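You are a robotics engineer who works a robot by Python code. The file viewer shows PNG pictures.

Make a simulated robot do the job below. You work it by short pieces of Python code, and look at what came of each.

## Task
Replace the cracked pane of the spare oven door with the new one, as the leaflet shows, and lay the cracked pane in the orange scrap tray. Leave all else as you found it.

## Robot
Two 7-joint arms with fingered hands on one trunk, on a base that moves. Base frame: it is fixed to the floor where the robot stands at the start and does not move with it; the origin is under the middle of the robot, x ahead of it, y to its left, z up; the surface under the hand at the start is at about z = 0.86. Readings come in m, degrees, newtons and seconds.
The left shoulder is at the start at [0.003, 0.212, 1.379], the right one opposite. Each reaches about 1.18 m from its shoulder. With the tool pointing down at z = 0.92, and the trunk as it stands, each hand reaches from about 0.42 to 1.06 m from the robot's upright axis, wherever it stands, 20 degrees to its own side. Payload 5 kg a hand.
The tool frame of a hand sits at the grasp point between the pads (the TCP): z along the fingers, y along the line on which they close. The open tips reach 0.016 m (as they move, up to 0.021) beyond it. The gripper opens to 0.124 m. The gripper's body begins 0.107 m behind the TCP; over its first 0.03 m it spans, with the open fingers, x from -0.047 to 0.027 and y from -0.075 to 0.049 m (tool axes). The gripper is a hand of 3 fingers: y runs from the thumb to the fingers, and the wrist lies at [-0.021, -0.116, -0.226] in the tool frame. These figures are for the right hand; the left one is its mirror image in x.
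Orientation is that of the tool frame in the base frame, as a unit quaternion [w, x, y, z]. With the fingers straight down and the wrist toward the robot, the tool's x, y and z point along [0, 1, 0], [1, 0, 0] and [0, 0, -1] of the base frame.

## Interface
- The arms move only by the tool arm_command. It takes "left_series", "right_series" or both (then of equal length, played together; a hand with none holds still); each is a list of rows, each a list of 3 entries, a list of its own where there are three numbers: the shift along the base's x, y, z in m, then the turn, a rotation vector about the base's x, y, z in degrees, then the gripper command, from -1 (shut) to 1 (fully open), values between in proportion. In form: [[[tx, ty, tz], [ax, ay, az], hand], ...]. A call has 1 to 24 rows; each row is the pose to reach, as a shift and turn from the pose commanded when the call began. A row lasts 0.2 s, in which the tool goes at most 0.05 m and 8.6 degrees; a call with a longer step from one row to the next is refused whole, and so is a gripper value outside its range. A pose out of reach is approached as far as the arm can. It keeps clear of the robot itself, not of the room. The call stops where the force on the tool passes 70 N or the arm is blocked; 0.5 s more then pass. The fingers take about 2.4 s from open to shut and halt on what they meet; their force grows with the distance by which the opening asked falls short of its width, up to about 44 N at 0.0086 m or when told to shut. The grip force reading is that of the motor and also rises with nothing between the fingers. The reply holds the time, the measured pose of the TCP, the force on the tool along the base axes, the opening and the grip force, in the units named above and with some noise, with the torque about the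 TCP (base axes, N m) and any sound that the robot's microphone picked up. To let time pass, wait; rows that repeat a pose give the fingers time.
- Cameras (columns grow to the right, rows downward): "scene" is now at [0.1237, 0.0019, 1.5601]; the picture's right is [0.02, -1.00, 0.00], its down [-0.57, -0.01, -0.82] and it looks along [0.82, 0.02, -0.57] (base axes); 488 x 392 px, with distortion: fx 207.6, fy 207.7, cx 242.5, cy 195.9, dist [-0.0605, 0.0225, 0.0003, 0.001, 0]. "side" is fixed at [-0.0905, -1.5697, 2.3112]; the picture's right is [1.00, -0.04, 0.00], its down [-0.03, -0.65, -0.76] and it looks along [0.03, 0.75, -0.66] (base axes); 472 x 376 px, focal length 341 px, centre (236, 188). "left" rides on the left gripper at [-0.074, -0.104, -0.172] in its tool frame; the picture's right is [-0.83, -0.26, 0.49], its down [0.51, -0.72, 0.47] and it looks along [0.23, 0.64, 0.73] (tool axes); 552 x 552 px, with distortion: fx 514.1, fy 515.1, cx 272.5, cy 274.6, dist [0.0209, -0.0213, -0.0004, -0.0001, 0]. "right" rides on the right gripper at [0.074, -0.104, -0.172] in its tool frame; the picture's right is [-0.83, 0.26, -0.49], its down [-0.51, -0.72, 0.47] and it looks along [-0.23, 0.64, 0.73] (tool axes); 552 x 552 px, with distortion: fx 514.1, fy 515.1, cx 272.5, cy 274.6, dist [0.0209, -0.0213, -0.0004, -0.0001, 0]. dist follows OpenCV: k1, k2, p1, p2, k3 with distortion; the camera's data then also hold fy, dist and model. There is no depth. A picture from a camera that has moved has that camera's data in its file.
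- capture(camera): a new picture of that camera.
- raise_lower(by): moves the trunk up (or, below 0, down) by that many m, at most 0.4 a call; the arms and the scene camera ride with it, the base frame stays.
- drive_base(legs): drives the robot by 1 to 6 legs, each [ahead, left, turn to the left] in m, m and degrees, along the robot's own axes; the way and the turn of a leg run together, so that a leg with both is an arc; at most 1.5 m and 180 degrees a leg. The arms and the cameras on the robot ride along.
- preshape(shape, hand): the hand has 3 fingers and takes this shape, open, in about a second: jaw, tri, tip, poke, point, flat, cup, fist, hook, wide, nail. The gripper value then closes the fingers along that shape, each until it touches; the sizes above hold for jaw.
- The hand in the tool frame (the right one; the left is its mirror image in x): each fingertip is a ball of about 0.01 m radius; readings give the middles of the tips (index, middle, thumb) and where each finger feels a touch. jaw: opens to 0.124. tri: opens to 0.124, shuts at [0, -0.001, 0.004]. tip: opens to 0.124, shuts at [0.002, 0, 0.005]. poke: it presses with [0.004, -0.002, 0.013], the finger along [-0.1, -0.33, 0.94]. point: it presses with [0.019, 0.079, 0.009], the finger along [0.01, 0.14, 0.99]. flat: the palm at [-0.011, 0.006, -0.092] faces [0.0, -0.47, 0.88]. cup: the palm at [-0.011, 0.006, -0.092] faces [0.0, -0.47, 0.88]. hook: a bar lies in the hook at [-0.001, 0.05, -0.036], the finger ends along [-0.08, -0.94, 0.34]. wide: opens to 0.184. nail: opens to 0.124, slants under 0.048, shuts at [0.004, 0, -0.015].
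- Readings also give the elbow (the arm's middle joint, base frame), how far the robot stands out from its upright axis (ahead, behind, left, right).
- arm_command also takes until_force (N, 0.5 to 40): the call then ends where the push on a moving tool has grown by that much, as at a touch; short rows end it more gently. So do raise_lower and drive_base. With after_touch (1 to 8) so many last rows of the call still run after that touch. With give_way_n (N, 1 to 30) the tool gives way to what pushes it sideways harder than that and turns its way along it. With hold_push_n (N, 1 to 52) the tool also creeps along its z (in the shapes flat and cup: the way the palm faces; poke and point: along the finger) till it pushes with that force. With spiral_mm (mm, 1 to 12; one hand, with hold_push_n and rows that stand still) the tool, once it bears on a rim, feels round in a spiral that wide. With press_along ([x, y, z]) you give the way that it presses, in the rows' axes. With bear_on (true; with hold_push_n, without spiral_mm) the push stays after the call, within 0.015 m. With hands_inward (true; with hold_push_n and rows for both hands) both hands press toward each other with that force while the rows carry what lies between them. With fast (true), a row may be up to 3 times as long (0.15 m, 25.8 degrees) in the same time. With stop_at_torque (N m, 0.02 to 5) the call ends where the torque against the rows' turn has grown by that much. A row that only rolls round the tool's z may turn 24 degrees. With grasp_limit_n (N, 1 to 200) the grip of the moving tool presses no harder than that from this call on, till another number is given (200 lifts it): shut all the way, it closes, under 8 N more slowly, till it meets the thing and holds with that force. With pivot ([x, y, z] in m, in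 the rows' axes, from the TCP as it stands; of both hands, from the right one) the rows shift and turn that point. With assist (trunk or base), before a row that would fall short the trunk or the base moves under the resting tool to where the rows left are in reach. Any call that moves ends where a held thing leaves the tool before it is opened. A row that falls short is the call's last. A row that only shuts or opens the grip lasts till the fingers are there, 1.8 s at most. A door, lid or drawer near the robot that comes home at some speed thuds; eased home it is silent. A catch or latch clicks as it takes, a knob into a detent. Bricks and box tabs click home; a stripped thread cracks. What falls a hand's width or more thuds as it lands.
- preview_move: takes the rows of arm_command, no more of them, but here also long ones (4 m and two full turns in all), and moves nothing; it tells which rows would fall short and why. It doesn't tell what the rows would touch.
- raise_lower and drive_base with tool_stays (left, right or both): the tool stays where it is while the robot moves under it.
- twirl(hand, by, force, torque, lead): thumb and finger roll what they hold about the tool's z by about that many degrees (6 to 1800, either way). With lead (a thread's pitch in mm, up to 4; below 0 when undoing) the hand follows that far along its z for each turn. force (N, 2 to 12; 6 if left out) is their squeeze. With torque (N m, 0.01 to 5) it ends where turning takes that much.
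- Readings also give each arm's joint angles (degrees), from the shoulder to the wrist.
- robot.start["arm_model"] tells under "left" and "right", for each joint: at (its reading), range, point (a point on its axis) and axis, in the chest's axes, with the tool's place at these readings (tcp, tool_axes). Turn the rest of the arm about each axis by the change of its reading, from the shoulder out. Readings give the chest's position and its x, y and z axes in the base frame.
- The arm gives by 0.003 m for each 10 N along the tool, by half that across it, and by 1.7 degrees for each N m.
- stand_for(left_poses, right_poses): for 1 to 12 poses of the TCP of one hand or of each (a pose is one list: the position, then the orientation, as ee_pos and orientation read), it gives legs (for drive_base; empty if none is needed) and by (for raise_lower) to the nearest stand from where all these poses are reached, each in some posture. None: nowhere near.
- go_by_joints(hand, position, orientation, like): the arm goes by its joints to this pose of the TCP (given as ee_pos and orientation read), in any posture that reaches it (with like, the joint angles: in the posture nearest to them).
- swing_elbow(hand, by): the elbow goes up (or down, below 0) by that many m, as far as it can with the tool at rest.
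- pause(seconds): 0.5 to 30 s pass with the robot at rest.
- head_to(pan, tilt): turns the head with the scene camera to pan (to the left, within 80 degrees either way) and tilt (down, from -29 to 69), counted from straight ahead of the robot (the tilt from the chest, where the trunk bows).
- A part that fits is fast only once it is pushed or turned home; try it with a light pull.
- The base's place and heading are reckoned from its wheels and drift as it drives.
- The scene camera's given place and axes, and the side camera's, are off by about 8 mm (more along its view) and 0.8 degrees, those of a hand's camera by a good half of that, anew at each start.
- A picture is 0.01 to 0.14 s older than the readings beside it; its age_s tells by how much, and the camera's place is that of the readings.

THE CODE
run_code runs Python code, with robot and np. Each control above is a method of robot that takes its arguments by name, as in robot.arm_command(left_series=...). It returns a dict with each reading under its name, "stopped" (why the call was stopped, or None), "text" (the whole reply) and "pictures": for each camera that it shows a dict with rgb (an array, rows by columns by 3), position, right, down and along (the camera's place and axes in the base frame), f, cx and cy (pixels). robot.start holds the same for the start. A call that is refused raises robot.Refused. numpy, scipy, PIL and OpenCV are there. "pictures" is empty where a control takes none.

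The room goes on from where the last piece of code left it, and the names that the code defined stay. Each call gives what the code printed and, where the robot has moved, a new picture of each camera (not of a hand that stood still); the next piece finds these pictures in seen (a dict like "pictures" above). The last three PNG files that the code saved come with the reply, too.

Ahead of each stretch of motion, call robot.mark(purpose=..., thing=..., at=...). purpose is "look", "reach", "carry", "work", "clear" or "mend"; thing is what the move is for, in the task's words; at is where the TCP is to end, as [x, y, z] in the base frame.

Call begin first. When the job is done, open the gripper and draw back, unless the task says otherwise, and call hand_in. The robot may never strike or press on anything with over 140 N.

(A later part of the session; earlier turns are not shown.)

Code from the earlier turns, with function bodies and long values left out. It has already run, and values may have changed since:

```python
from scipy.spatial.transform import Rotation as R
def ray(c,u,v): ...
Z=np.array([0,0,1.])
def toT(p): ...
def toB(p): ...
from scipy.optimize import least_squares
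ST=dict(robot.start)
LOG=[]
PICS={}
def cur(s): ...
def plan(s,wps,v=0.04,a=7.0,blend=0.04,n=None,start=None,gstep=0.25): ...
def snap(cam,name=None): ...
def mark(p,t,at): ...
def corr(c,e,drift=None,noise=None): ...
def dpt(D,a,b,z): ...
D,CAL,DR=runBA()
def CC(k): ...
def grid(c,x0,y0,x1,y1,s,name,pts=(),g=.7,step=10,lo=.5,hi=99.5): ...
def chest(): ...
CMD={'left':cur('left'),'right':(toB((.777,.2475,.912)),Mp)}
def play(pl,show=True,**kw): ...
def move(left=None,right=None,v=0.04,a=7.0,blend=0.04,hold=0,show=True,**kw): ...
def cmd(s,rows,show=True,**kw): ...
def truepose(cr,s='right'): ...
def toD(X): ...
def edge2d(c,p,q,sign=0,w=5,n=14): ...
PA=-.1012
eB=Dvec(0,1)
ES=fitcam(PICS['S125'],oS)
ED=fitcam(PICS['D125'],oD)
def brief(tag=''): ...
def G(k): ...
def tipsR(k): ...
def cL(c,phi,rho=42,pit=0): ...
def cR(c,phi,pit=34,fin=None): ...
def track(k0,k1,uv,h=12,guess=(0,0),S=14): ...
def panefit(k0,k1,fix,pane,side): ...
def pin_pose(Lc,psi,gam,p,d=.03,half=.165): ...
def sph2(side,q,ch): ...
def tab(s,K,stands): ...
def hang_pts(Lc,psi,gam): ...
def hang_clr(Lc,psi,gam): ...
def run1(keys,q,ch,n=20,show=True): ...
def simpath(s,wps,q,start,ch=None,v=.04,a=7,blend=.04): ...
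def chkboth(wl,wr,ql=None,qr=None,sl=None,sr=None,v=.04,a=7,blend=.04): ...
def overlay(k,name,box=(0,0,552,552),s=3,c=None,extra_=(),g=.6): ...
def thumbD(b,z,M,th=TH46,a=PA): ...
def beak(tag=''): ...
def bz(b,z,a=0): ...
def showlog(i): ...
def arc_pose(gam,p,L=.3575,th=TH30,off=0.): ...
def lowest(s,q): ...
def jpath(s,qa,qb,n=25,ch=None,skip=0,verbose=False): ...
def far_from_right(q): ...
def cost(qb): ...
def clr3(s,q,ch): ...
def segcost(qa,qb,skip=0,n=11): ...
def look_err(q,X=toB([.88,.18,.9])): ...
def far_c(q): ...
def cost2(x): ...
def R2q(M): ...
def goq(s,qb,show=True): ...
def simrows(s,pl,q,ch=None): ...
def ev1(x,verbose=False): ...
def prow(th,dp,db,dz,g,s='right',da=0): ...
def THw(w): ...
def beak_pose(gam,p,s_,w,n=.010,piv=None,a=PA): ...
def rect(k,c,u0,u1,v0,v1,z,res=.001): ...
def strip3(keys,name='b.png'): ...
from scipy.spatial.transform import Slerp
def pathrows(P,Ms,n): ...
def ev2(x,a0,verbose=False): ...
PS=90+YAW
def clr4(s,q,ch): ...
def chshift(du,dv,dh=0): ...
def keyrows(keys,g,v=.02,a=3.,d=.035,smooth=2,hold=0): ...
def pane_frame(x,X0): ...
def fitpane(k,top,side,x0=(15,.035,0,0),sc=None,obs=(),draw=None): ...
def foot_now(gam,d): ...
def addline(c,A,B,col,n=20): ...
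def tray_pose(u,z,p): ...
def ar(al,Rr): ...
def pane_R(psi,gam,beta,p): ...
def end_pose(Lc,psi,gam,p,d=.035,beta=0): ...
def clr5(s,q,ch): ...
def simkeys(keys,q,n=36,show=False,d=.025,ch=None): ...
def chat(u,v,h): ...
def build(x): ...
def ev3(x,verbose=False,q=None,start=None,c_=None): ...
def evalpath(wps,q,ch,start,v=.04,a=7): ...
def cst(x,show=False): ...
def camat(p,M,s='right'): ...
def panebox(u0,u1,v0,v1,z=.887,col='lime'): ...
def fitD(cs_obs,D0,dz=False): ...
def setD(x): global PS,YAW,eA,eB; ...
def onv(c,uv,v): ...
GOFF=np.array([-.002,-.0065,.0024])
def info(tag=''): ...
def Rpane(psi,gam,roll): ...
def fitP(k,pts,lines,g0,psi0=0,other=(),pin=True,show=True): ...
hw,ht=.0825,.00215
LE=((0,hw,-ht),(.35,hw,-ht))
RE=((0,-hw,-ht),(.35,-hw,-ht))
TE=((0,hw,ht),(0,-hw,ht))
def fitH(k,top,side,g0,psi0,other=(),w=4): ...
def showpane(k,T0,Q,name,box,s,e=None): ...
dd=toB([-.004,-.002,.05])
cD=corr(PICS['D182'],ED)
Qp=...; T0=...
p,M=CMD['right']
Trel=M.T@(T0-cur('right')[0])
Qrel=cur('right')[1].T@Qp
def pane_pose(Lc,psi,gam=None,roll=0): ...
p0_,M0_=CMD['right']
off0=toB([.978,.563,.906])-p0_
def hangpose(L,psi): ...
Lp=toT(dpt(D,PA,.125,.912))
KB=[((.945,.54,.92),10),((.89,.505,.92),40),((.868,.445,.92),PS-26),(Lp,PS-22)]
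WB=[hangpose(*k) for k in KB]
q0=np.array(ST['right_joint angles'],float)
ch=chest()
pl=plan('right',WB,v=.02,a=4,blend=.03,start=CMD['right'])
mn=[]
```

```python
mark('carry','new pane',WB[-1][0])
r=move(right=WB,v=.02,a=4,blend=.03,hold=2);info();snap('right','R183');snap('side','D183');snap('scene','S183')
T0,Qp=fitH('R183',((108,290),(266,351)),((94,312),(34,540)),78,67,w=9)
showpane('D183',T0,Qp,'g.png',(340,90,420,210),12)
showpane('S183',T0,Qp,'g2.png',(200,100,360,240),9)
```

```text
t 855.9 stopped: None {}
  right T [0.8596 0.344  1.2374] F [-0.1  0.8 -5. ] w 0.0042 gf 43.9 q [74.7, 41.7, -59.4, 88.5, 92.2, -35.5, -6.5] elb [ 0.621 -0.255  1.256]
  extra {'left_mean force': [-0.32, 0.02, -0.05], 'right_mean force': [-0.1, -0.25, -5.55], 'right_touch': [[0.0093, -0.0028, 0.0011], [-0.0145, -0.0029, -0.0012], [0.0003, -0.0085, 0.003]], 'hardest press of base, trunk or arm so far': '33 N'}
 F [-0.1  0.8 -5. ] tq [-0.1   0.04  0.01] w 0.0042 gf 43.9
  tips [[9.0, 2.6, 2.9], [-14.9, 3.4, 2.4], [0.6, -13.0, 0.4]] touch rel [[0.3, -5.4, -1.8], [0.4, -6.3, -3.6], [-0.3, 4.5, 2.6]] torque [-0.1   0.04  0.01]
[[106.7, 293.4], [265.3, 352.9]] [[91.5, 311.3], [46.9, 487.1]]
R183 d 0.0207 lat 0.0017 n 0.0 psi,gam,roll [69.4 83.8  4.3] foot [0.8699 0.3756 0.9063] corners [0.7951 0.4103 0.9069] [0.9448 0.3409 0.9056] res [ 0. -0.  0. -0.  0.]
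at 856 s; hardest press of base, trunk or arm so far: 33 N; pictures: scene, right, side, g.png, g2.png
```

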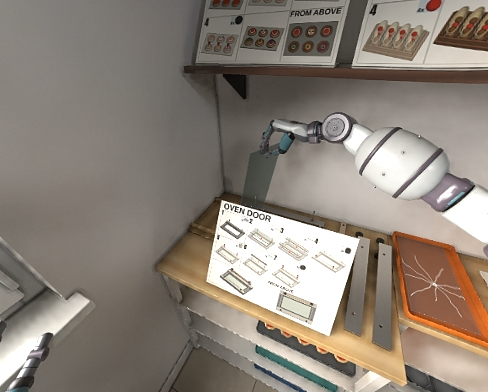

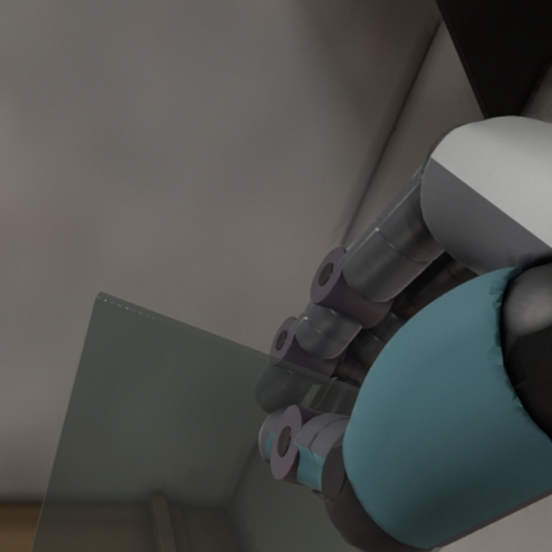

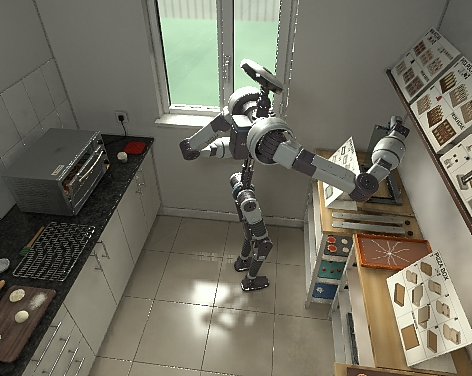

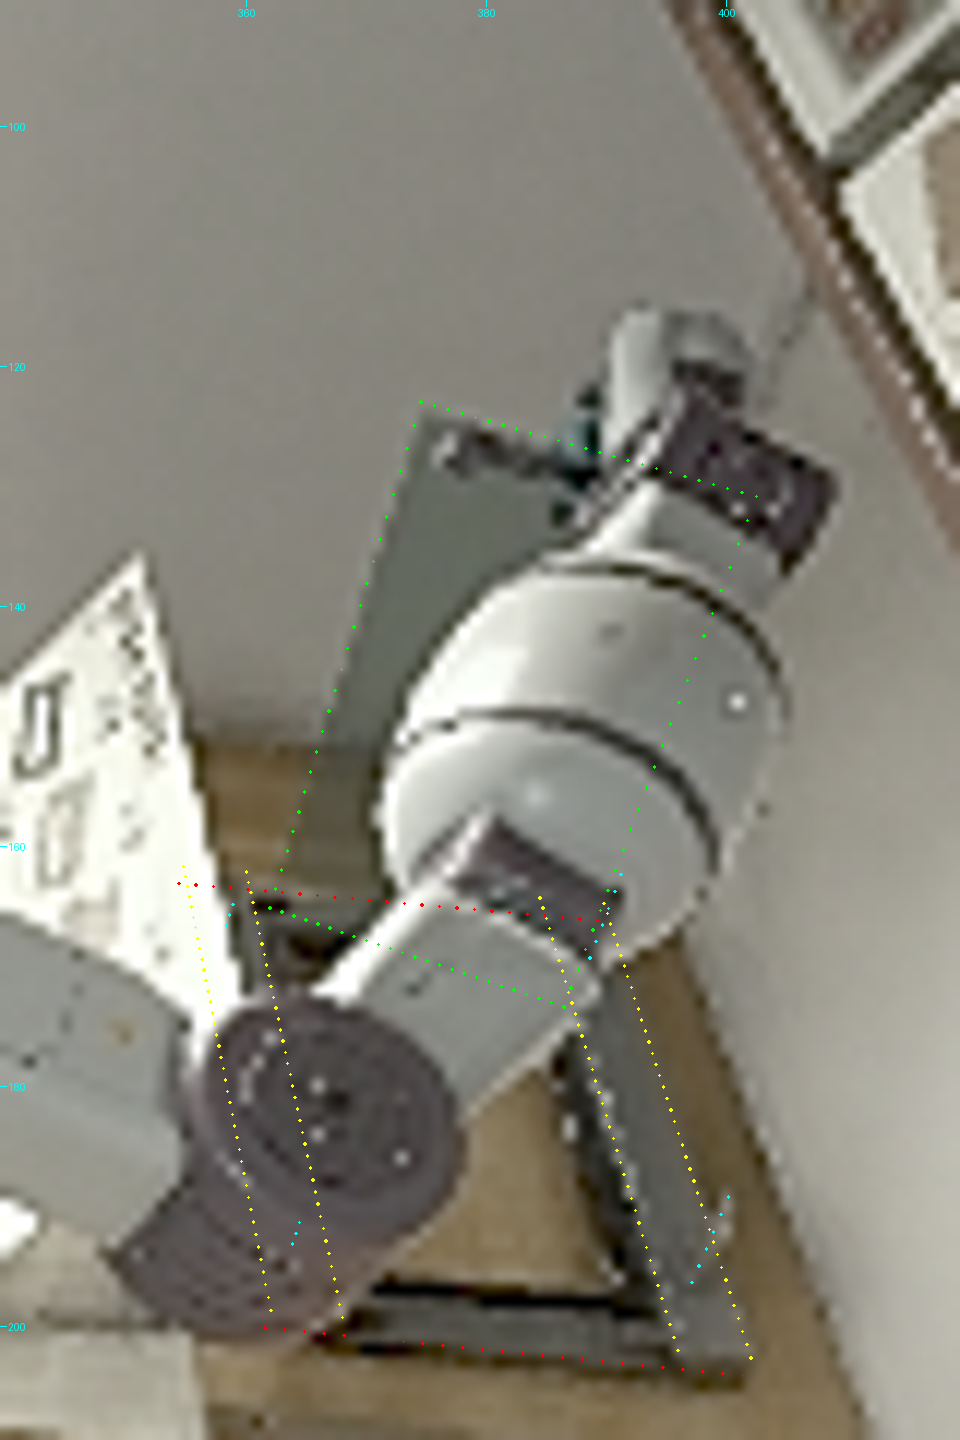

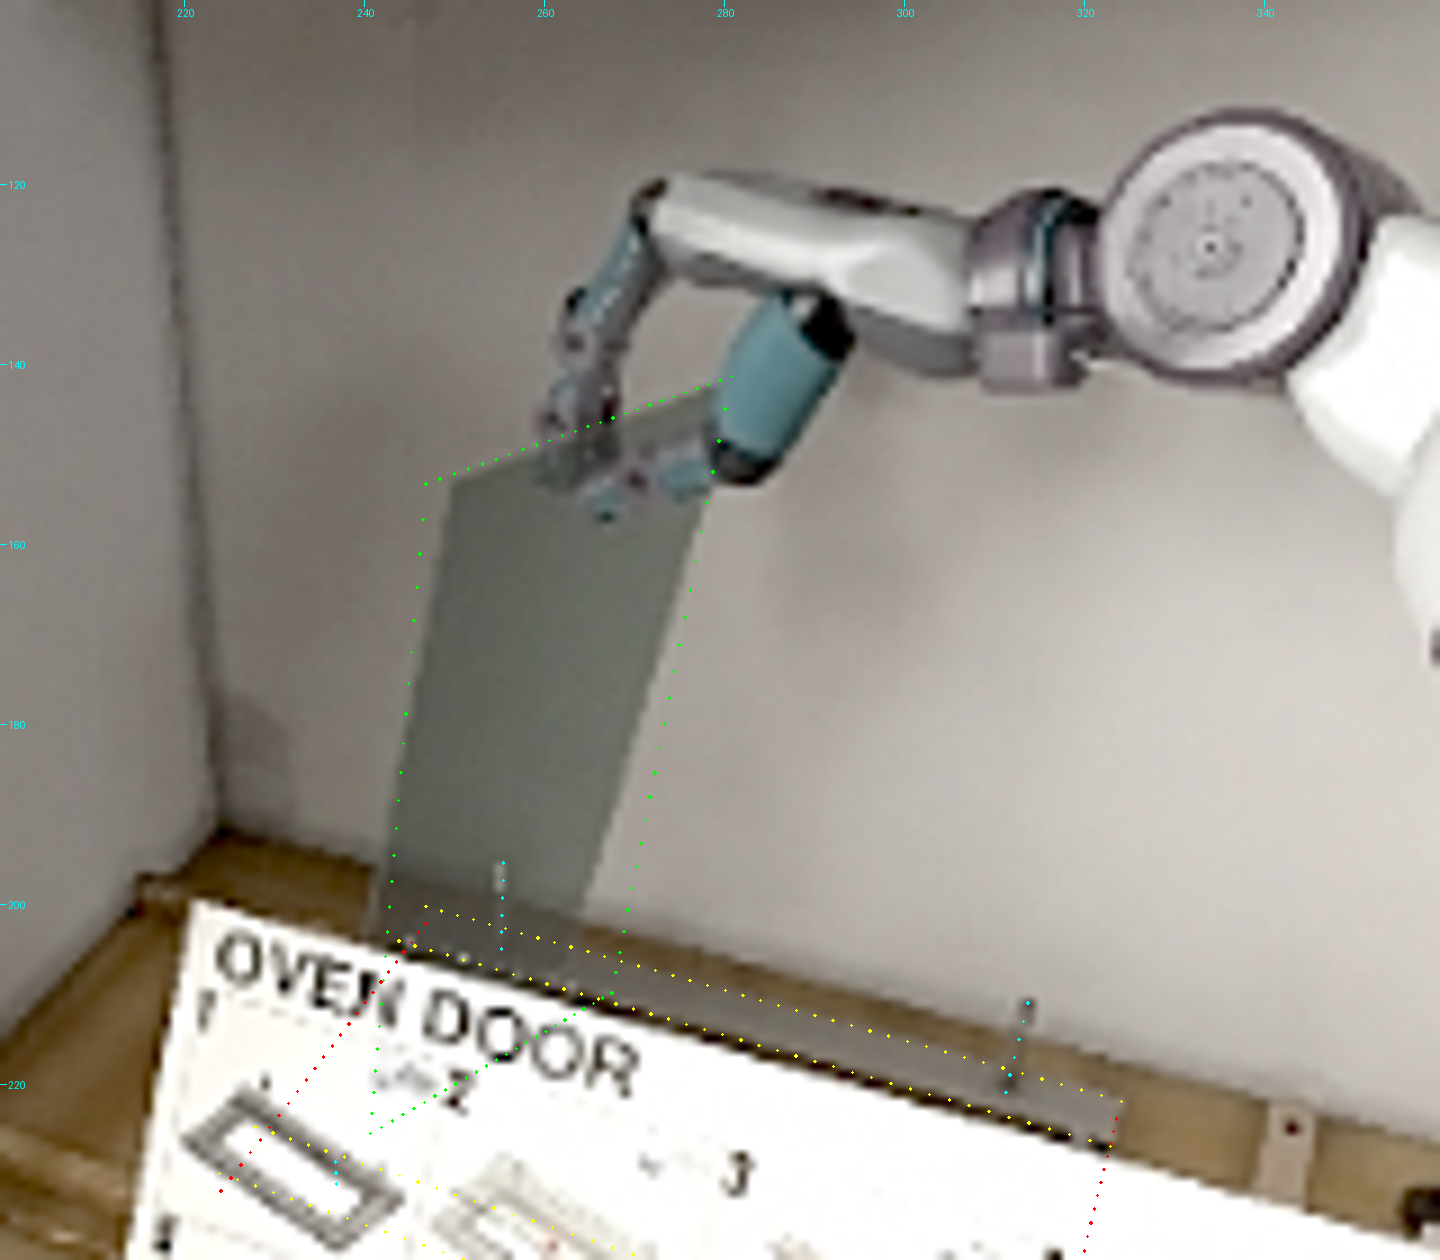

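```python
def lnfit(E):
    E=np.array(E)
    for _ in range(3):
        m=E.mean(0);d_=np.linalg.svd(E-m)[2][0];r_=np.abs((E-m)@[d_[1],-d_[0]]);E=E[r_<max(.3,np.percentile(r_,80))]
    t=(E-m)@d_;return [m+d_*t.min(),m+d_*t.max()]
def camof(k): return CC(k) if k[0] in 'RL' else corr(PICS[k],ED if k[0]=='D' else ES)
def fitM(k,edges,g0,psi0,w=3,extra_res=None):
    "edges: (picture, pane edge, two pixels)"
    c=CC(k);st=PICS[k]['st'];t=np.array(st['right_fingertips']);p,M=truepose(c);X0=p+M@(((t[0]+t[1])/2+t[2])/2)
    L=[(camof(kk),e,lnfit(edge2d(PICS[kk],a,b,w=w))) for kk,e,a,b in edges]
    def un(x): Q=Rpane(*x[3:6]);return X0+Q@x[:3],Q
    def f(x):
        T0,Q=un(x);r=[]
        for cam,(A,B),uvs in L:
            n=np.cross(T0+Q@A-cam['position'],T0+Q@B-cam['position']);n/=np.linalg.norm(n);r+=[ray(cam,*e)[1]@n*cam['f']*(.5 if cam['f']>500 else 1.5) for e in uvs]
        return np.r_[r,x[2]/.001,[] if extra_res is None else extra_res(T0,Q)]
    s=least_squares(f,[-.024,0,0,psi0,g0,0],x_scale=[.001]*3+[1]*3);T0,Q=un(s.x);Lc=T0+Q@[.35,0,0]
    print(k,'d',round(-s.x[0],4),'lat',s.x[1].round(4),'n',s.x[2].round(4),'gam',np.degrees(np.arcsin(-Q[2,0])).round(1),'yaw',np.degrees(np.arctan2(*toT(np.cross(Q[:,1],Z))[1::-1])).round(1),'slope',np.degrees(np.arcsin(Q[2,1])).round(2),'\n  foot D',toD(Lc).round(4),'corners',toD(Lc+Q[:,1]*hw).round(4),toD(Lc-Q[:,1]*hw).round(4),'top',toD(T0).round(4),'\n  res',s.fun.round(1))
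    return T0,Q
LEo=((0,hw,ht),(.35,hw,ht))
T0,Qp=fitM('R183',[('R183',TE,(106.7,293.4),(265.3,352.9)),('R183',LE,(91.5,311.3),(46.9,487.1)),('S183',RE,(277,158),(265,197)),('S183',LEo,(249,156),(242,192)),('D183',LEo,(373.5,128),(366.5,150))],78,67,w=2.5)
showpane('S183',T0,Qp,'g2.png',(220,120,320,230),12);showpane('D183',T0,Qp,'g.png',(350,115,400,180),18)
```

```text
R183 d 0.0236 lat -0.0001 n -0.0009 gam 79.7 yaw 69.3 slope 1.27 
  foot D [-0.1068  0.1183  0.9123] corners [-0.1843  0.1466  0.9141] [-0.0293  0.0901  0.9104] top [-0.121   0.0572  1.2566] 
  res [-0.8  0.8  0.6 -0.1 -0.9  0.3 -1.3 -0.4 -0.1 -0.5 -0.9]
at 856 s; hardest press of base, trunk or arm so far: 33 N; pictures: g2.png, g.png
```

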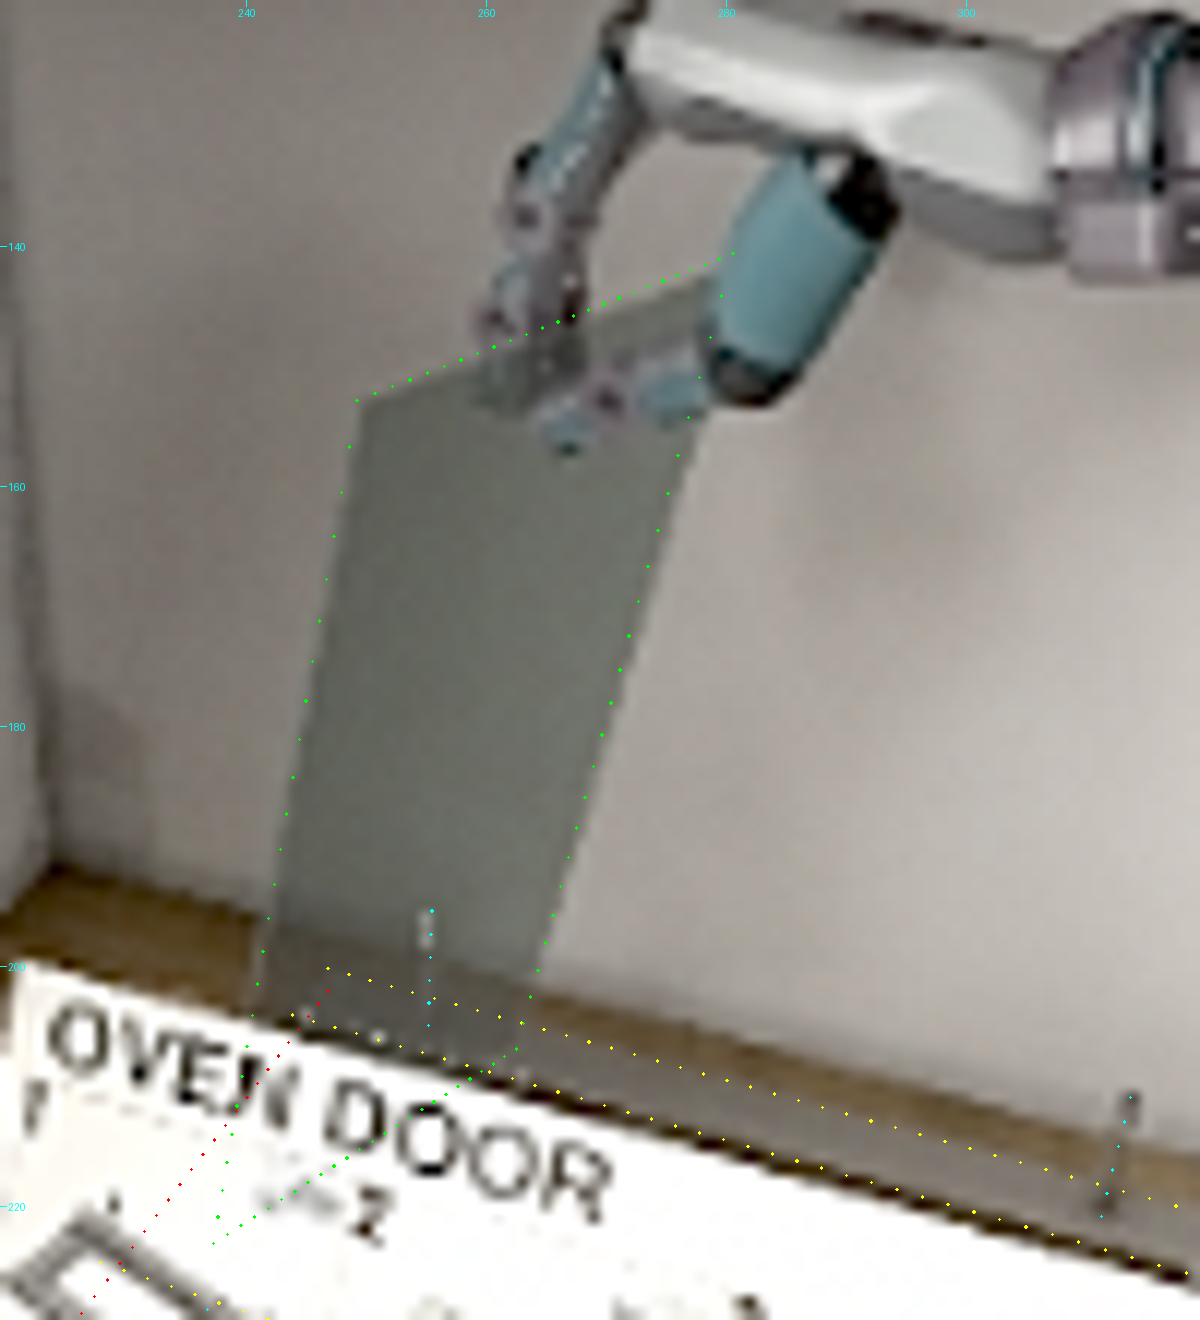

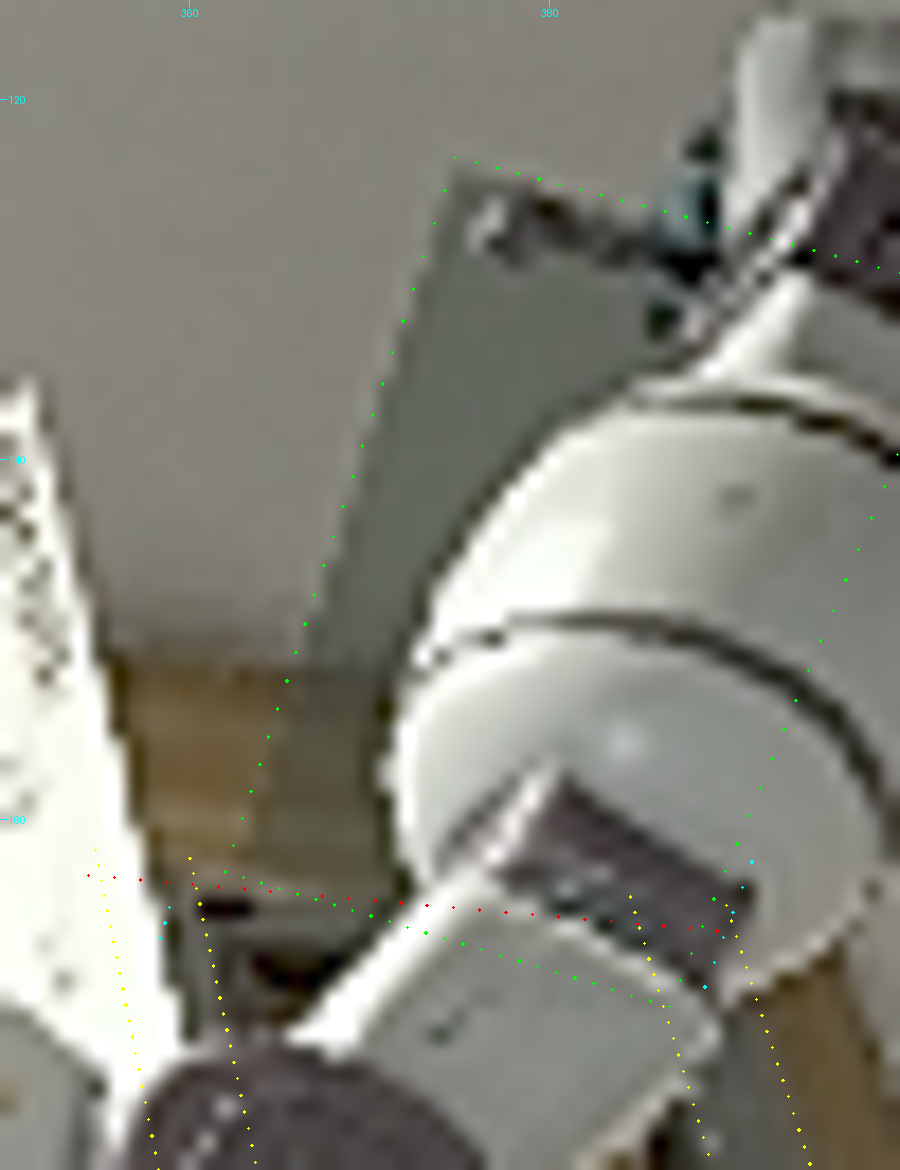

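```python
p,M=CMD['right'];Xp=p+M@GOFF;nP=Qp[:,2]
def rotabout(p,M,X,ax,ang):
    Rm=R.from_rotvec(np.array(ax)*ang,degrees=True).as_matrix();return X+Rm@(p-X),Rm@M,Rm
best=None
for s_ in(1,-1):
    p2,M2,Rm=rotabout(p,M,Xp,nP,s_*1.0);sl=np.degrees(np.arcsin((Rm@Qp)[2,1]))
    if abs(sl)<.6: best=(p2,M2,Rm);print(s_,sl,toD(Xp+Rm@(T0+Qp@[.35,0,0]-Xp)).round(4))
p2,M2,Rm=best;T0=Xp+Rm@(T0-Xp);Qp=Rm@Qp
pz0=p[2];mark('carry','new pane',p2-Z*.032)
pl=[(p+(p2-p)*f-Z*z_,M if f==0 else Slerp([0,1],R.from_matrix([M,M2]))(f).as_matrix(),-1) for f,z_ in((.3,.002),(.7,.006),(1,.010),(1,.014),(1,.018),(1,.021),(1,.024),(1,.026),(1,.028),(1,.030),(1,.032),(1,.034),(1,.036),(1,.038))]
z0m=cur('right')[0][2]
r=play({'right':pl},until_force=2.5);info();print('sunk',z0m-cur('right')[0][2],pz0-CMD['right'][0][2]);print(r['text'][:400]);snap('right','R184');snap('side','D184');snap('scene','S184')
```

```text
-1 0.2833821224387457 [-0.1015  0.1164  0.9122]
t 859.1 stopped: stopped in row 14 (right hand): the force on the tool changed by as much as was asked; the commanded pose now lies on the row's line, as far along as the tool got {}
  right T [0.8604 0.3434 1.2051] F [-0.7 -0.6 -3.5] w 0.0043 gf 43.9 q [72.1, 41.7, -59.5, 88.9, 90.6, -33.4, -7.9] elb [ 0.61  -0.257  1.238]
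  extra {'right_touch': [[0.0087, -0.002, 0.001], [-0.0139, -0.0025, -0.0008], [-0.0003, -0.0081, 0.0025]], 'hardest press of base, trunk or arm so far': '33 N'}
 F [-0.7 -0.6 -3.5] tq [-0.14  0.04 -0.01] w 0.0043 gf 43.9
  tips [[8.1, 2.3, 2.7], [-14.3, 3.3, 0.5], [0.7, -14.0, 1.1]] touch rel [[0.6, -4.3, -1.7], [0.4, -5.8, -1.3], [-1.0, 5.9, 1.4]] torque [-0.14  0.04 -0.01]
sunk 0.032299999999999995 0.031125489006986973
clock: 859.1
left_ee_pos: [0.2593, 0.5209, 1.1205]
left_orientation: [0.439, 0.367, 0.51, 0.642]
left_force: [0.2, -0.6, 0.5]
left_wrist_torque: [-0.02, 0.01, -0.02]
left_grip_width: 0.1005
left_gripper_force: 0.0
left_shape: jaw
left_fingertips: [[-0.0087, 0.0594, 0.0045], [0.0155, 0.0604, 0.0048], [0.0001, -0.0614, 0.0046]]
left_joint angles: [-44.9, 12.3, 23.5, 127.0, 21.5, 59.1, 4.9]
left_elbo
at 859 s; hardest press of base, trunk or arm so far: 33 N; pictures: scene, right, side
```

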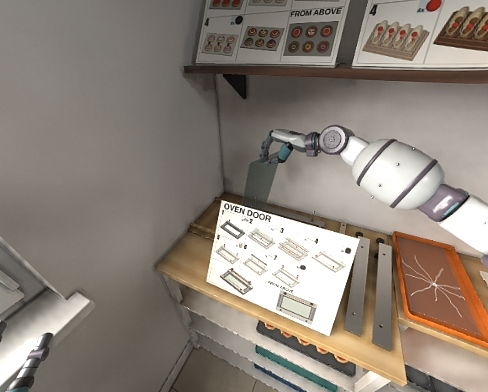

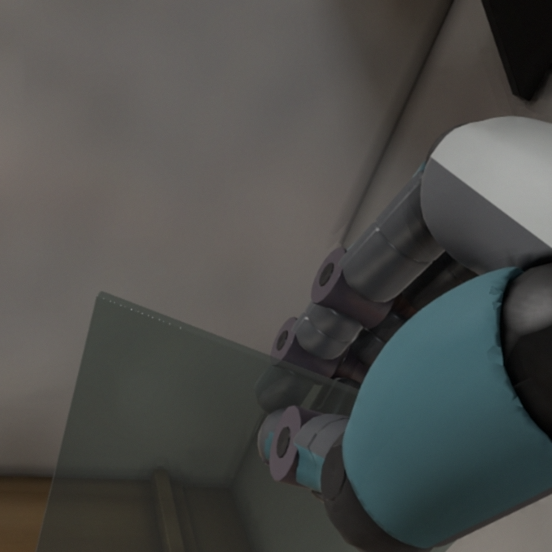

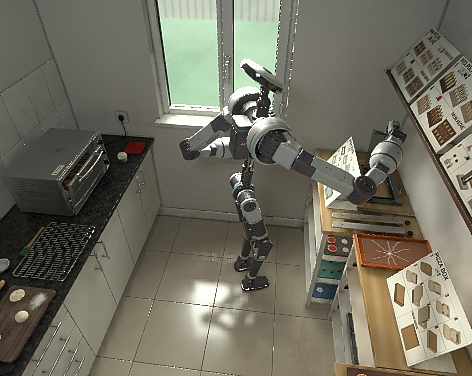

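```python
p,M=CMD['right'];F0=dpt(D,-.1015,.1164,.881);wps=[]
for ang,db,dz in((0,0,.001),(10,.012,.0012),(20,.034,.0012),(20,.064,.0012)):
    p2,M2,_=rotabout(p,M,F0,Z,ang);wps.append((p2+eB*db+Z*dz,M2,-1))
print(evalpath(wps,np.array(ST['right_joint angles'],float),chest(),CMD['right'],v=.01,a=2.5))
mark('carry','new pane',wps[-1][0])
r=move(right=wps,v=.009,a=2.5,blend=.005,hold=2);info();snap('right','R185');snap('side','D185');snap('scene','S185');print(toT(LOG[-1]['right_mean force']).round(2))
grid(PICS['S185'],220,120,320,230,11,'g2.png');grid(PICS['D185'],350,115,410,190,14,'g.png')
```

```text
(13, {'self': (0.066, 'cam')}, 49, [75, 26, -52, 63, 114, -55, -45], 57)
t 862.4 stopped: None {}
  right T [0.8798 0.4036 1.2064] F [ 0.4 -1.  -5.9] w 0.0047 gf 44.1 q [75.0, 26.1, -52.1, 62.9, 113.3, -55.4, -44.1] elb [ 0.629 -0.127  1.236]
  extra {'left_mean force': [-0.29, -0.34, -0.17], 'right_mean force': [0.02, -0.42, -6.07], 'right_touch': [[0.0089, -0.0029, 0.0012], [-0.0152, -0.0035, -0.002], [-0.0002, -0.0085, 0.003]], 'hardest press of base, trunk or arm so far': '33 N'}
 F [ 0.4 -1.  -5.9] tq [-0.29  0.02  0.05] w 0.0047 gf 44.1
  tips [[8.1, 2.3, 2.7], [-14.3, 3.3, 0.5], [0.7, -14.0, 1.1]] touch rel [[0.8, -5.2, -1.5], [-0.9, -6.8, -2.5], [-0.9, 5.5, 1.9]] torque [-0.29  0.02  0.05]
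[ 0.09 -0.41 -6.07]
at 862 s; hardest press of base, trunk or arm so far: 33 N; pictures: scene, right, side, g2.png, g.png
```

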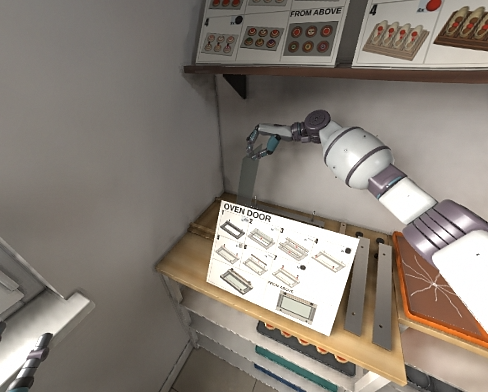

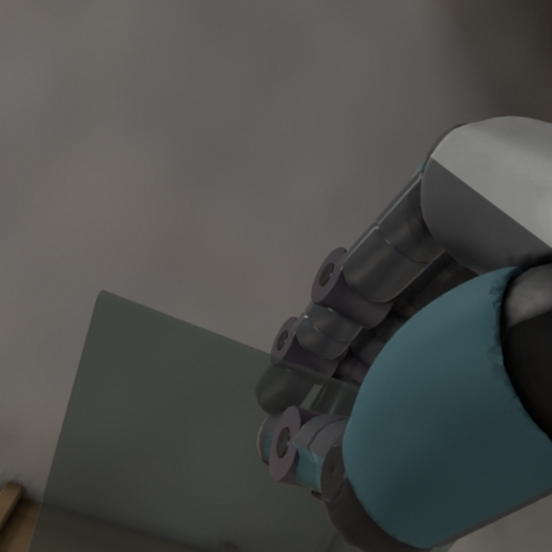

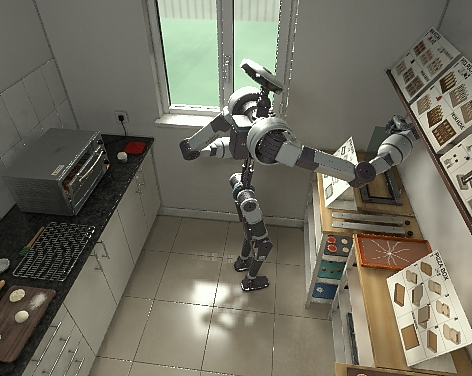

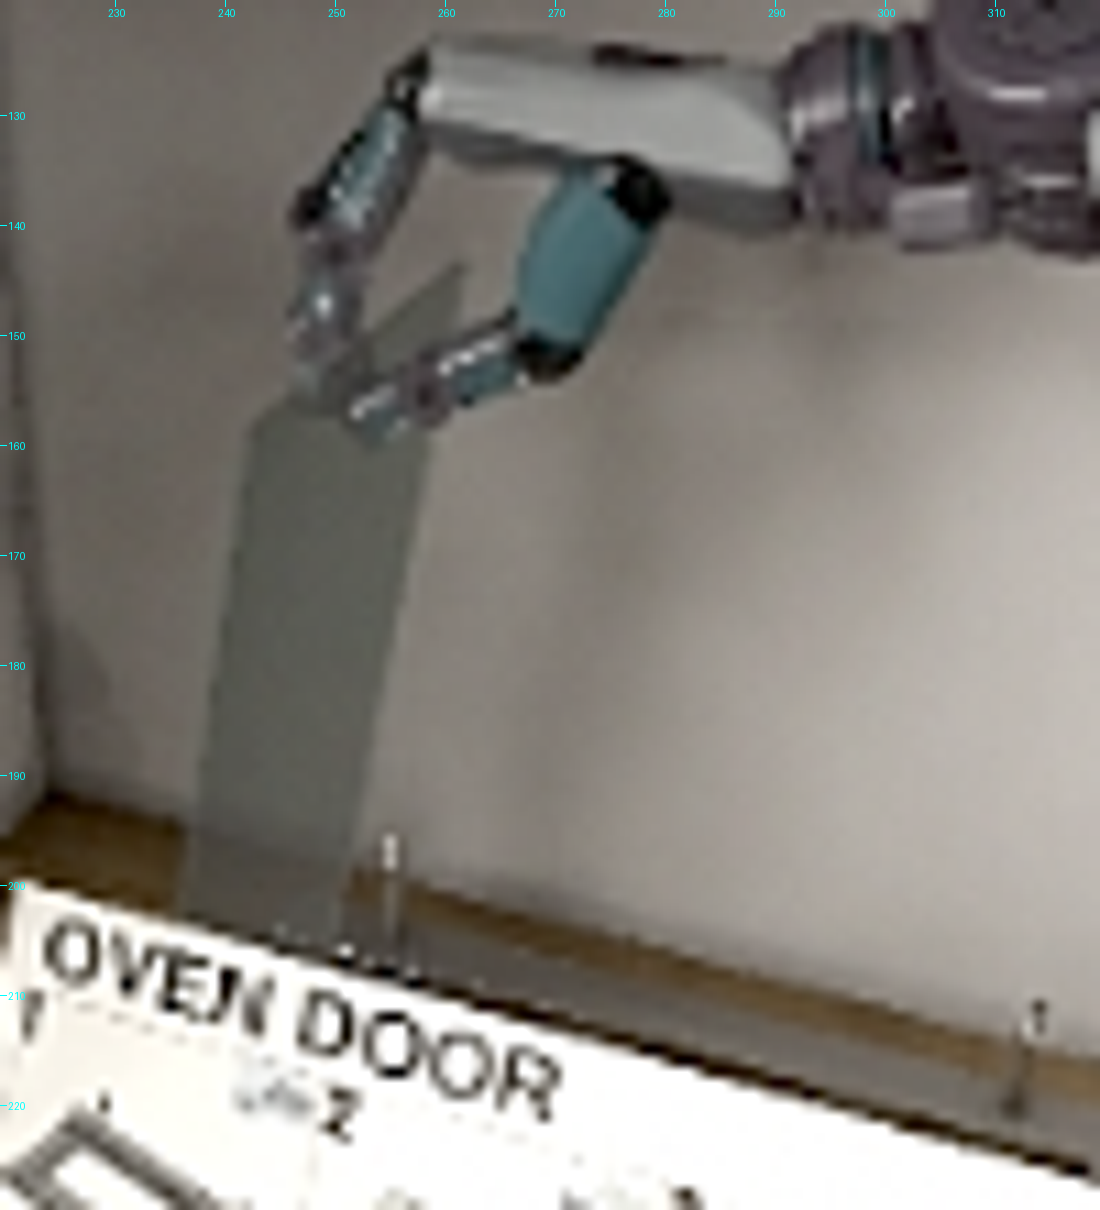

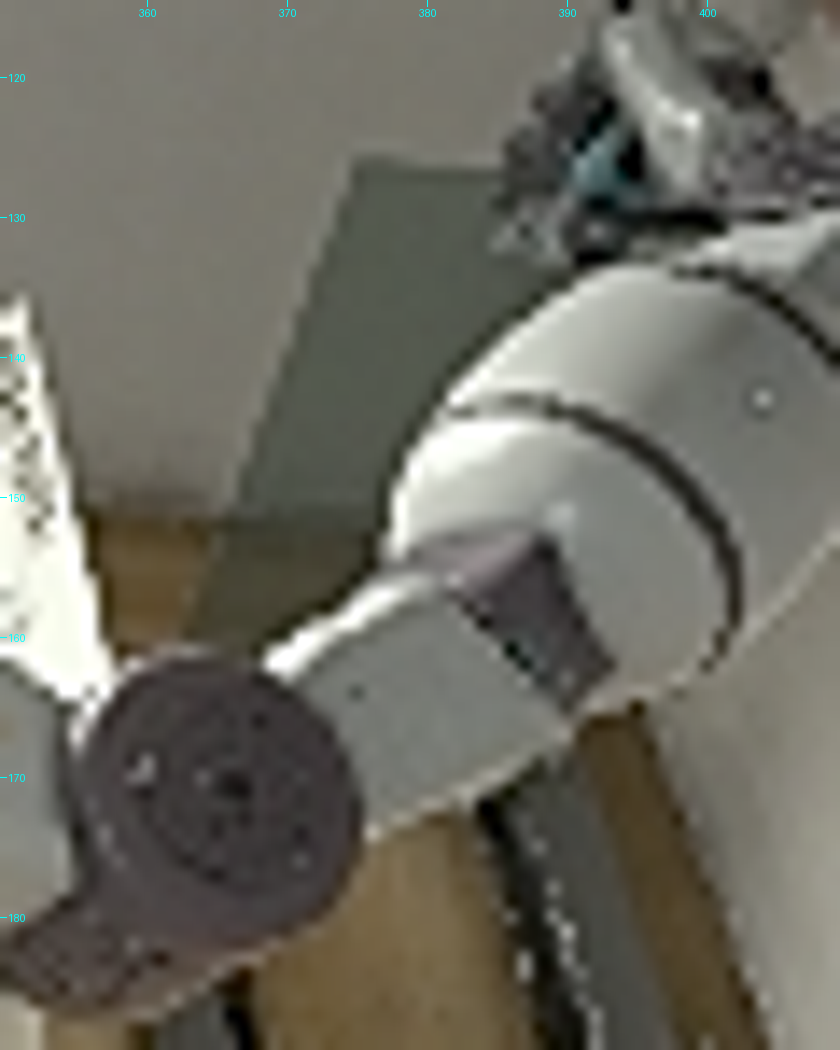

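```python
T0,Qp=fitM('R185',[('R185',TE,(110,292),(265,351)),('R185',LE,(94,310),(45,490)),('S185',RE,(258,162),(251.7,194)),('S185',LEo,(242,161),(237,191)),('D185',LEo,(374,128),(366.5,149))],80,89,w=3)
showpane('S185',T0,Qp,'g2.png',(220,130,280,220),14);showpane('D185',T0,Qp,'g.png',(350,115,400,180),16)
```

```text
R185 d 0.0231 lat 0.0002 n -0.0005 gam 82.0 yaw 87.8 slope 0.54 
  foot D [-0.1022  0.1663  0.878 ] corners [-0.1847  0.1685  0.8787] [-0.0197  0.1641  0.8772] top [-0.1002  0.1174  1.2245] 
  res [-0.5  0.5  0.3 -0.2 -0.4  0.1 -0.8 -0.  -0.1 -0.3 -0.5]
at 862 s; hardest press of base, trunk or arm so far: 33 N; pictures: g2.png, g.png
```

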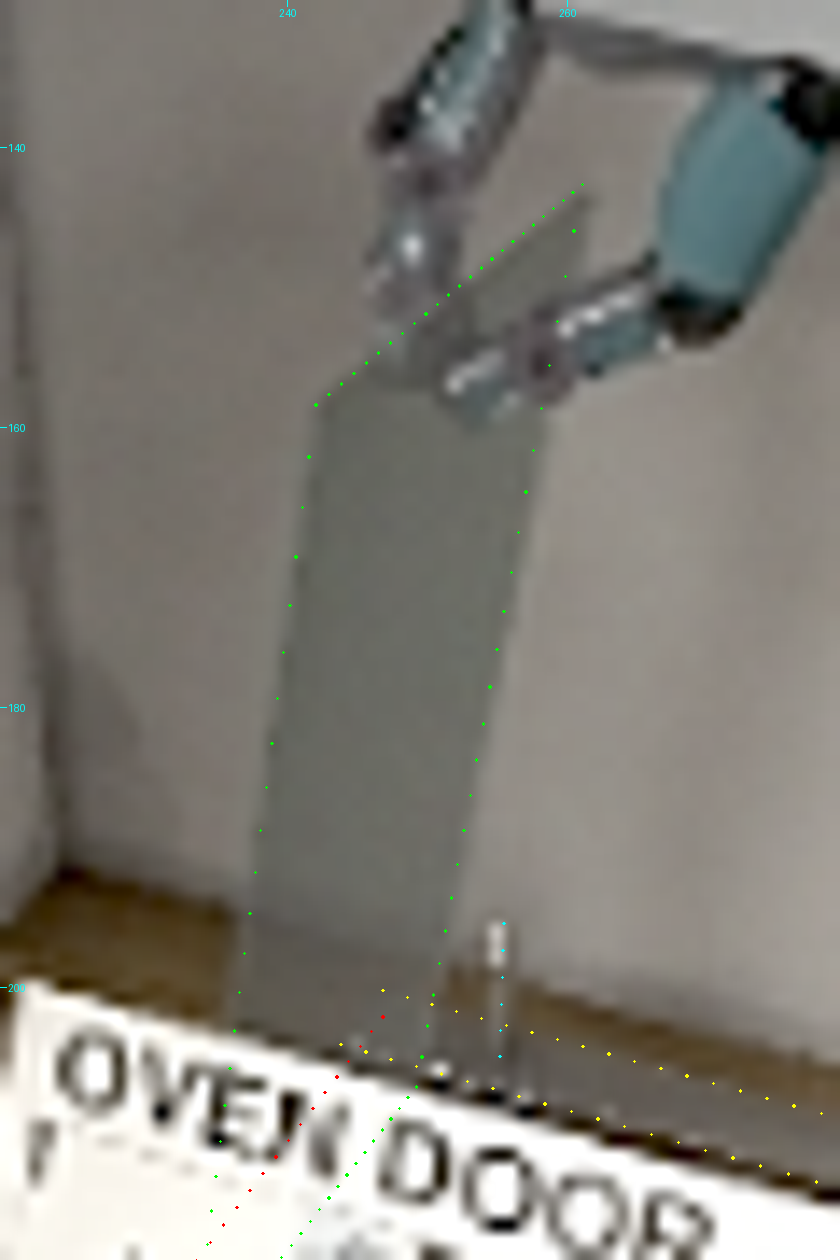

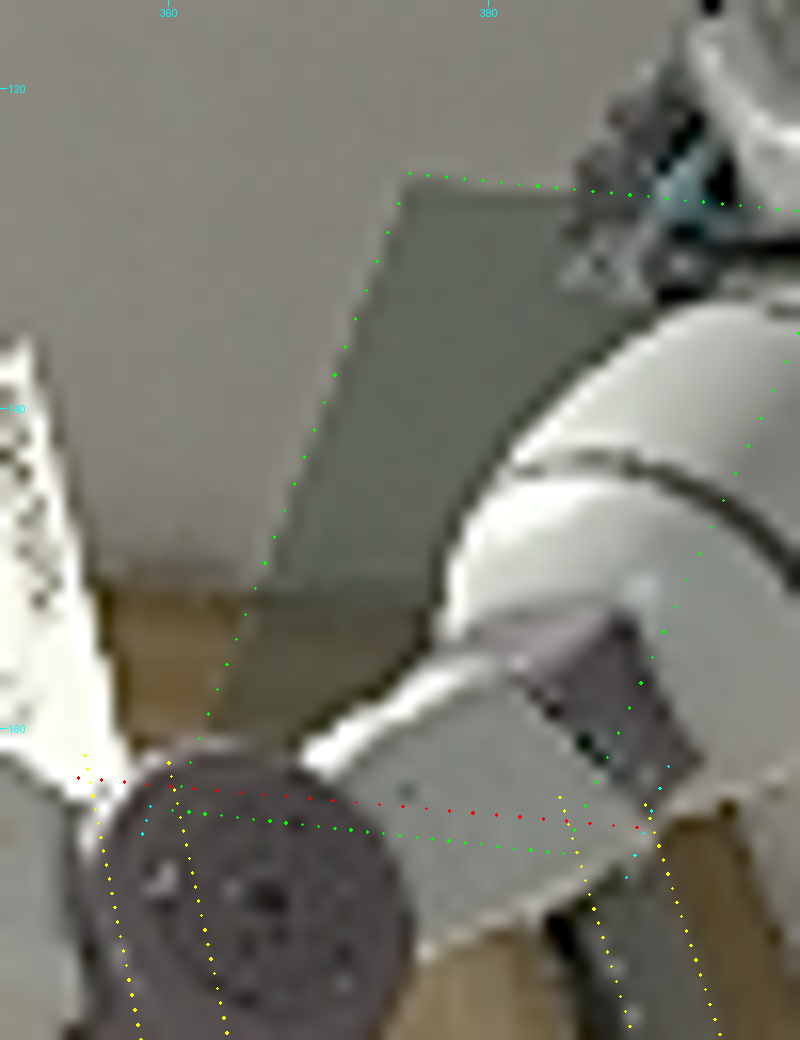

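```python
p,M=CMD['right'];z0m=cur('right')[0][2];mark('carry','new pane',p-Z*.007)
r=cmd('right',[[-Z*z_-eB*z_*.6,[0,0,0],-1] for z_ in(.0015,.003,.0045,.006,.0075,.009,.0105,.012,.0135)],until_force=3);info();print('sunk',z0m-cur('right')[0][2],p[2]-CMD['right'][0][2])
pm,Mm=cur('right');t=np.array(ST['right_fingertips']);G_=((t[0]+t[1])/2+t[2])/2;print(G_,toD(pm+Mm@G_),toD(CMD['right'][0]+CMD['right'][1]@G_))
```

```text
t 864.5 stopped: stopped in row 8 (right hand): the force on the tool changed by as much as was asked; the commanded pose now lies on the row's line, as far along as the tool got {}
  right T [0.8793 0.3997 1.1987] F [-1.3 -1.1 -1.3] w 0.0047 gf 44.6 q [74.2, 26.5, -51.6, 63.3, 113.3, -55.5, -44.6] elb [ 0.629 -0.131  1.229]
  extra {'right_touch': [[0.0097, -0.0029, 0.0014], [-0.015, -0.003, -0.0004], [0.002, -0.009, 0.0032]], 'hardest press of base, trunk or arm so far': '33 N'}
 F [-1.3 -1.1 -1.3] tq [-0.25 -0.01  0.03] w 0.0047 gf 44.6
  tips [[9.1, 1.8, 2.7], [-14.3, 3.3, 0.5], [0.7, -14.0, 1.1]] touch rel [[0.6, -4.7, -1.3], [-0.7, -6.3, -0.9], [1.3, 5.0, 2.1]] torque [-0.25 -0.01  0.03]
sunk 0.007699999999999818 0.007600000000000051
[-0.0009 -0.0057  0.0014] [-0.1     0.1166  1.1943] [-0.1     0.1166  1.1943]
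at 864 s; hardest press of base, trunk or arm so far: 33 N; pictures: scene, right, side
```

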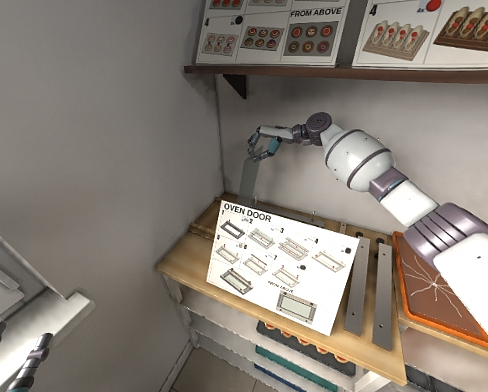

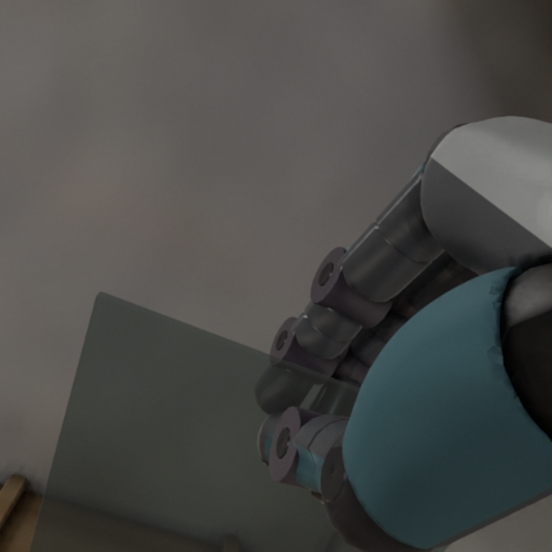

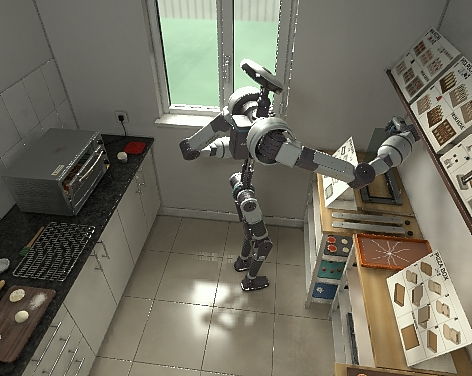

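```python
GOFF=np.array([-.0012,-.0057,.0015]);dN=.024
p,M=CMD['right']
s=least_squares(lambda x:np.degrees(R.from_matrix(pane_R(x[0],80.2,x[1],x[2])@M.T).as_rotvec()),[PS,13,33]);print(s.x,PS)
def Lf(g,b=.1738): return toT(dpt(D,PA,b,.8729+.00215*np.cos(np.radians(g))))
be=float(s.x[1])
KC=[(*Lf(80.2,.172),s.x[0],80.2,s.x[2],be),(*Lf(68,.173),PS,68,36,be),(*Lf(55),PS,55,41,be),(*Lf(42),PS,42,47,be)]
e0=end_pose(toB(KC[0][:3]),*KC[0][3:6],dN,be);print(toT(e0[0]-p).round(4))
print(simkeys(KC,np.array(ST['right_joint angles'],float),n=8,d=dN,show=True))
```

```text
[89.1754 11.8152 33.1343] 89.31001774599711
[-0.0015 -0.0001  0.0003]
[0.88, 0.45, 0.87, 89.18, 80.2, 33.13, 11.82] tcp [0.88 0.4  1.2 ] {} [74, 27, -52, 64, 113, -55, -44] 56 ('stud+1', 0.023)
[0.88, 0.45, 0.87, 89.24, 74.74, 34.42, 11.82] tcp [0.88 0.37 1.19] {} [72, 29, -50, 66, 115, -56, -47] 56 ('stud+1', 0.019)
[0.88, 0.45, 0.87, 89.3, 69.29, 35.7, 11.82] tcp [0.88 0.34 1.18] {} [69, 32, -48, 68, 117, -58, -50] 56 ('stud+1', 0.016)
[0.88, 0.45, 0.87, 89.31, 63.83, 37.6, 11.82] tcp [0.88 0.31 1.17] {} [66, 34, -45, 69, 120, -59, -53] 55 ('stud+1', 0.015)
[0.88, 0.45, 0.87, 89.31, 58.37, 39.7, 11.82] tcp [0.88 0.29 1.16] {} [63, 35, -43, 70, 123, -60, -58] 55 ('stud+1', 0.016)
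[0.88, 0.45, 0.87, 89.31, 52.91, 41.96, 11.82] tcp [0.88 0.26 1.14] {'self': (0.048, 'cam')} [60, 37, -41, 70, 126, -61, -62] 54 ('stud+1', 0.015)
[0.88, 0.45, 0.87, 89.31, 47.46, 44.48, 11.82] tcp [0.88 0.24 1.12] {'self': (0.044, 'cam')} [57, 37, -38, 69, 128, -63, -67] 53 ('stud+1', 0.015)
[0.88, 0.45, 0.87, 89.31, 42.0, 47.0, 11.82] tcp [0.88 0.21 1.1 ] {'self': (0.04, 'cam')} [54, 38, -35, 68, 131, -65, -72] 53 ('stud+1', 0.015)
(array([ 53.5283,  37.7438, -35.4932,  67.6463, 131.1638, -64.684 , -72.0844]), {'self': (0.04, 'cam')}, 33, (-65, -55))
at 864 s; hardest press of base, trunk or arm so far: 33 N; pictures: none, as the robot has not moved
```

```python
pl=keyrows(KC,-1,v=.016,a=3,d=dN,hold=2);print(len(pl))
mark('carry','new pane',pl[-1][0])
r=play({'right':pl});info();snap('right','R186');snap('scene','S186');snap('side','D186');print(toT(LOG[-1]['right_mean force']).round(2))
overlay('R186','g.png',(0,250,420,552),4)
```

```text
18
t 868.5 stopped: None {}
  right T [0.8756 0.2157 1.0991] F [-0.2 -0.3 -3.1] w 0.0058 gf 44.0 q [53.3, 37.1, -34.7, 67.5, 130.3, -64.7, -71.7] elb [ 0.562 -0.255  1.131]
  extra {'left_mean force': [0.03, 0.17, 0.04], 'right_mean force': [-0.04, -0.33, -3.02], 'right_touch': [[0.0081, -0.0061, 0.0014], [-0.0141, -0.0063, -0.0002], [0.0013, -0.0112, 0.0017]], 'hardest press of base, trunk or arm so far': '33 N'}
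 F [-0.2 -0.3 -3.1] tq [-0.02  0.06 -0.02] w 0.0058 gf 44.0
  tips [[8.1, 0.1, 2.0], [-14.1, 0.5, 0.3], [1.2, -16.5, 2.2]] touch rel [[0.0, -6.2, -0.6], [0.0, -6.8, -0.5], [0.1, 5.3, -0.5]] torque [-0.02  0.06 -0.02]
[ 0.02 -0.33 -3.02]
at 868 s; hardest press of base, trunk or arm so far: 33 N; pictures: scene, right, side, g.png
```

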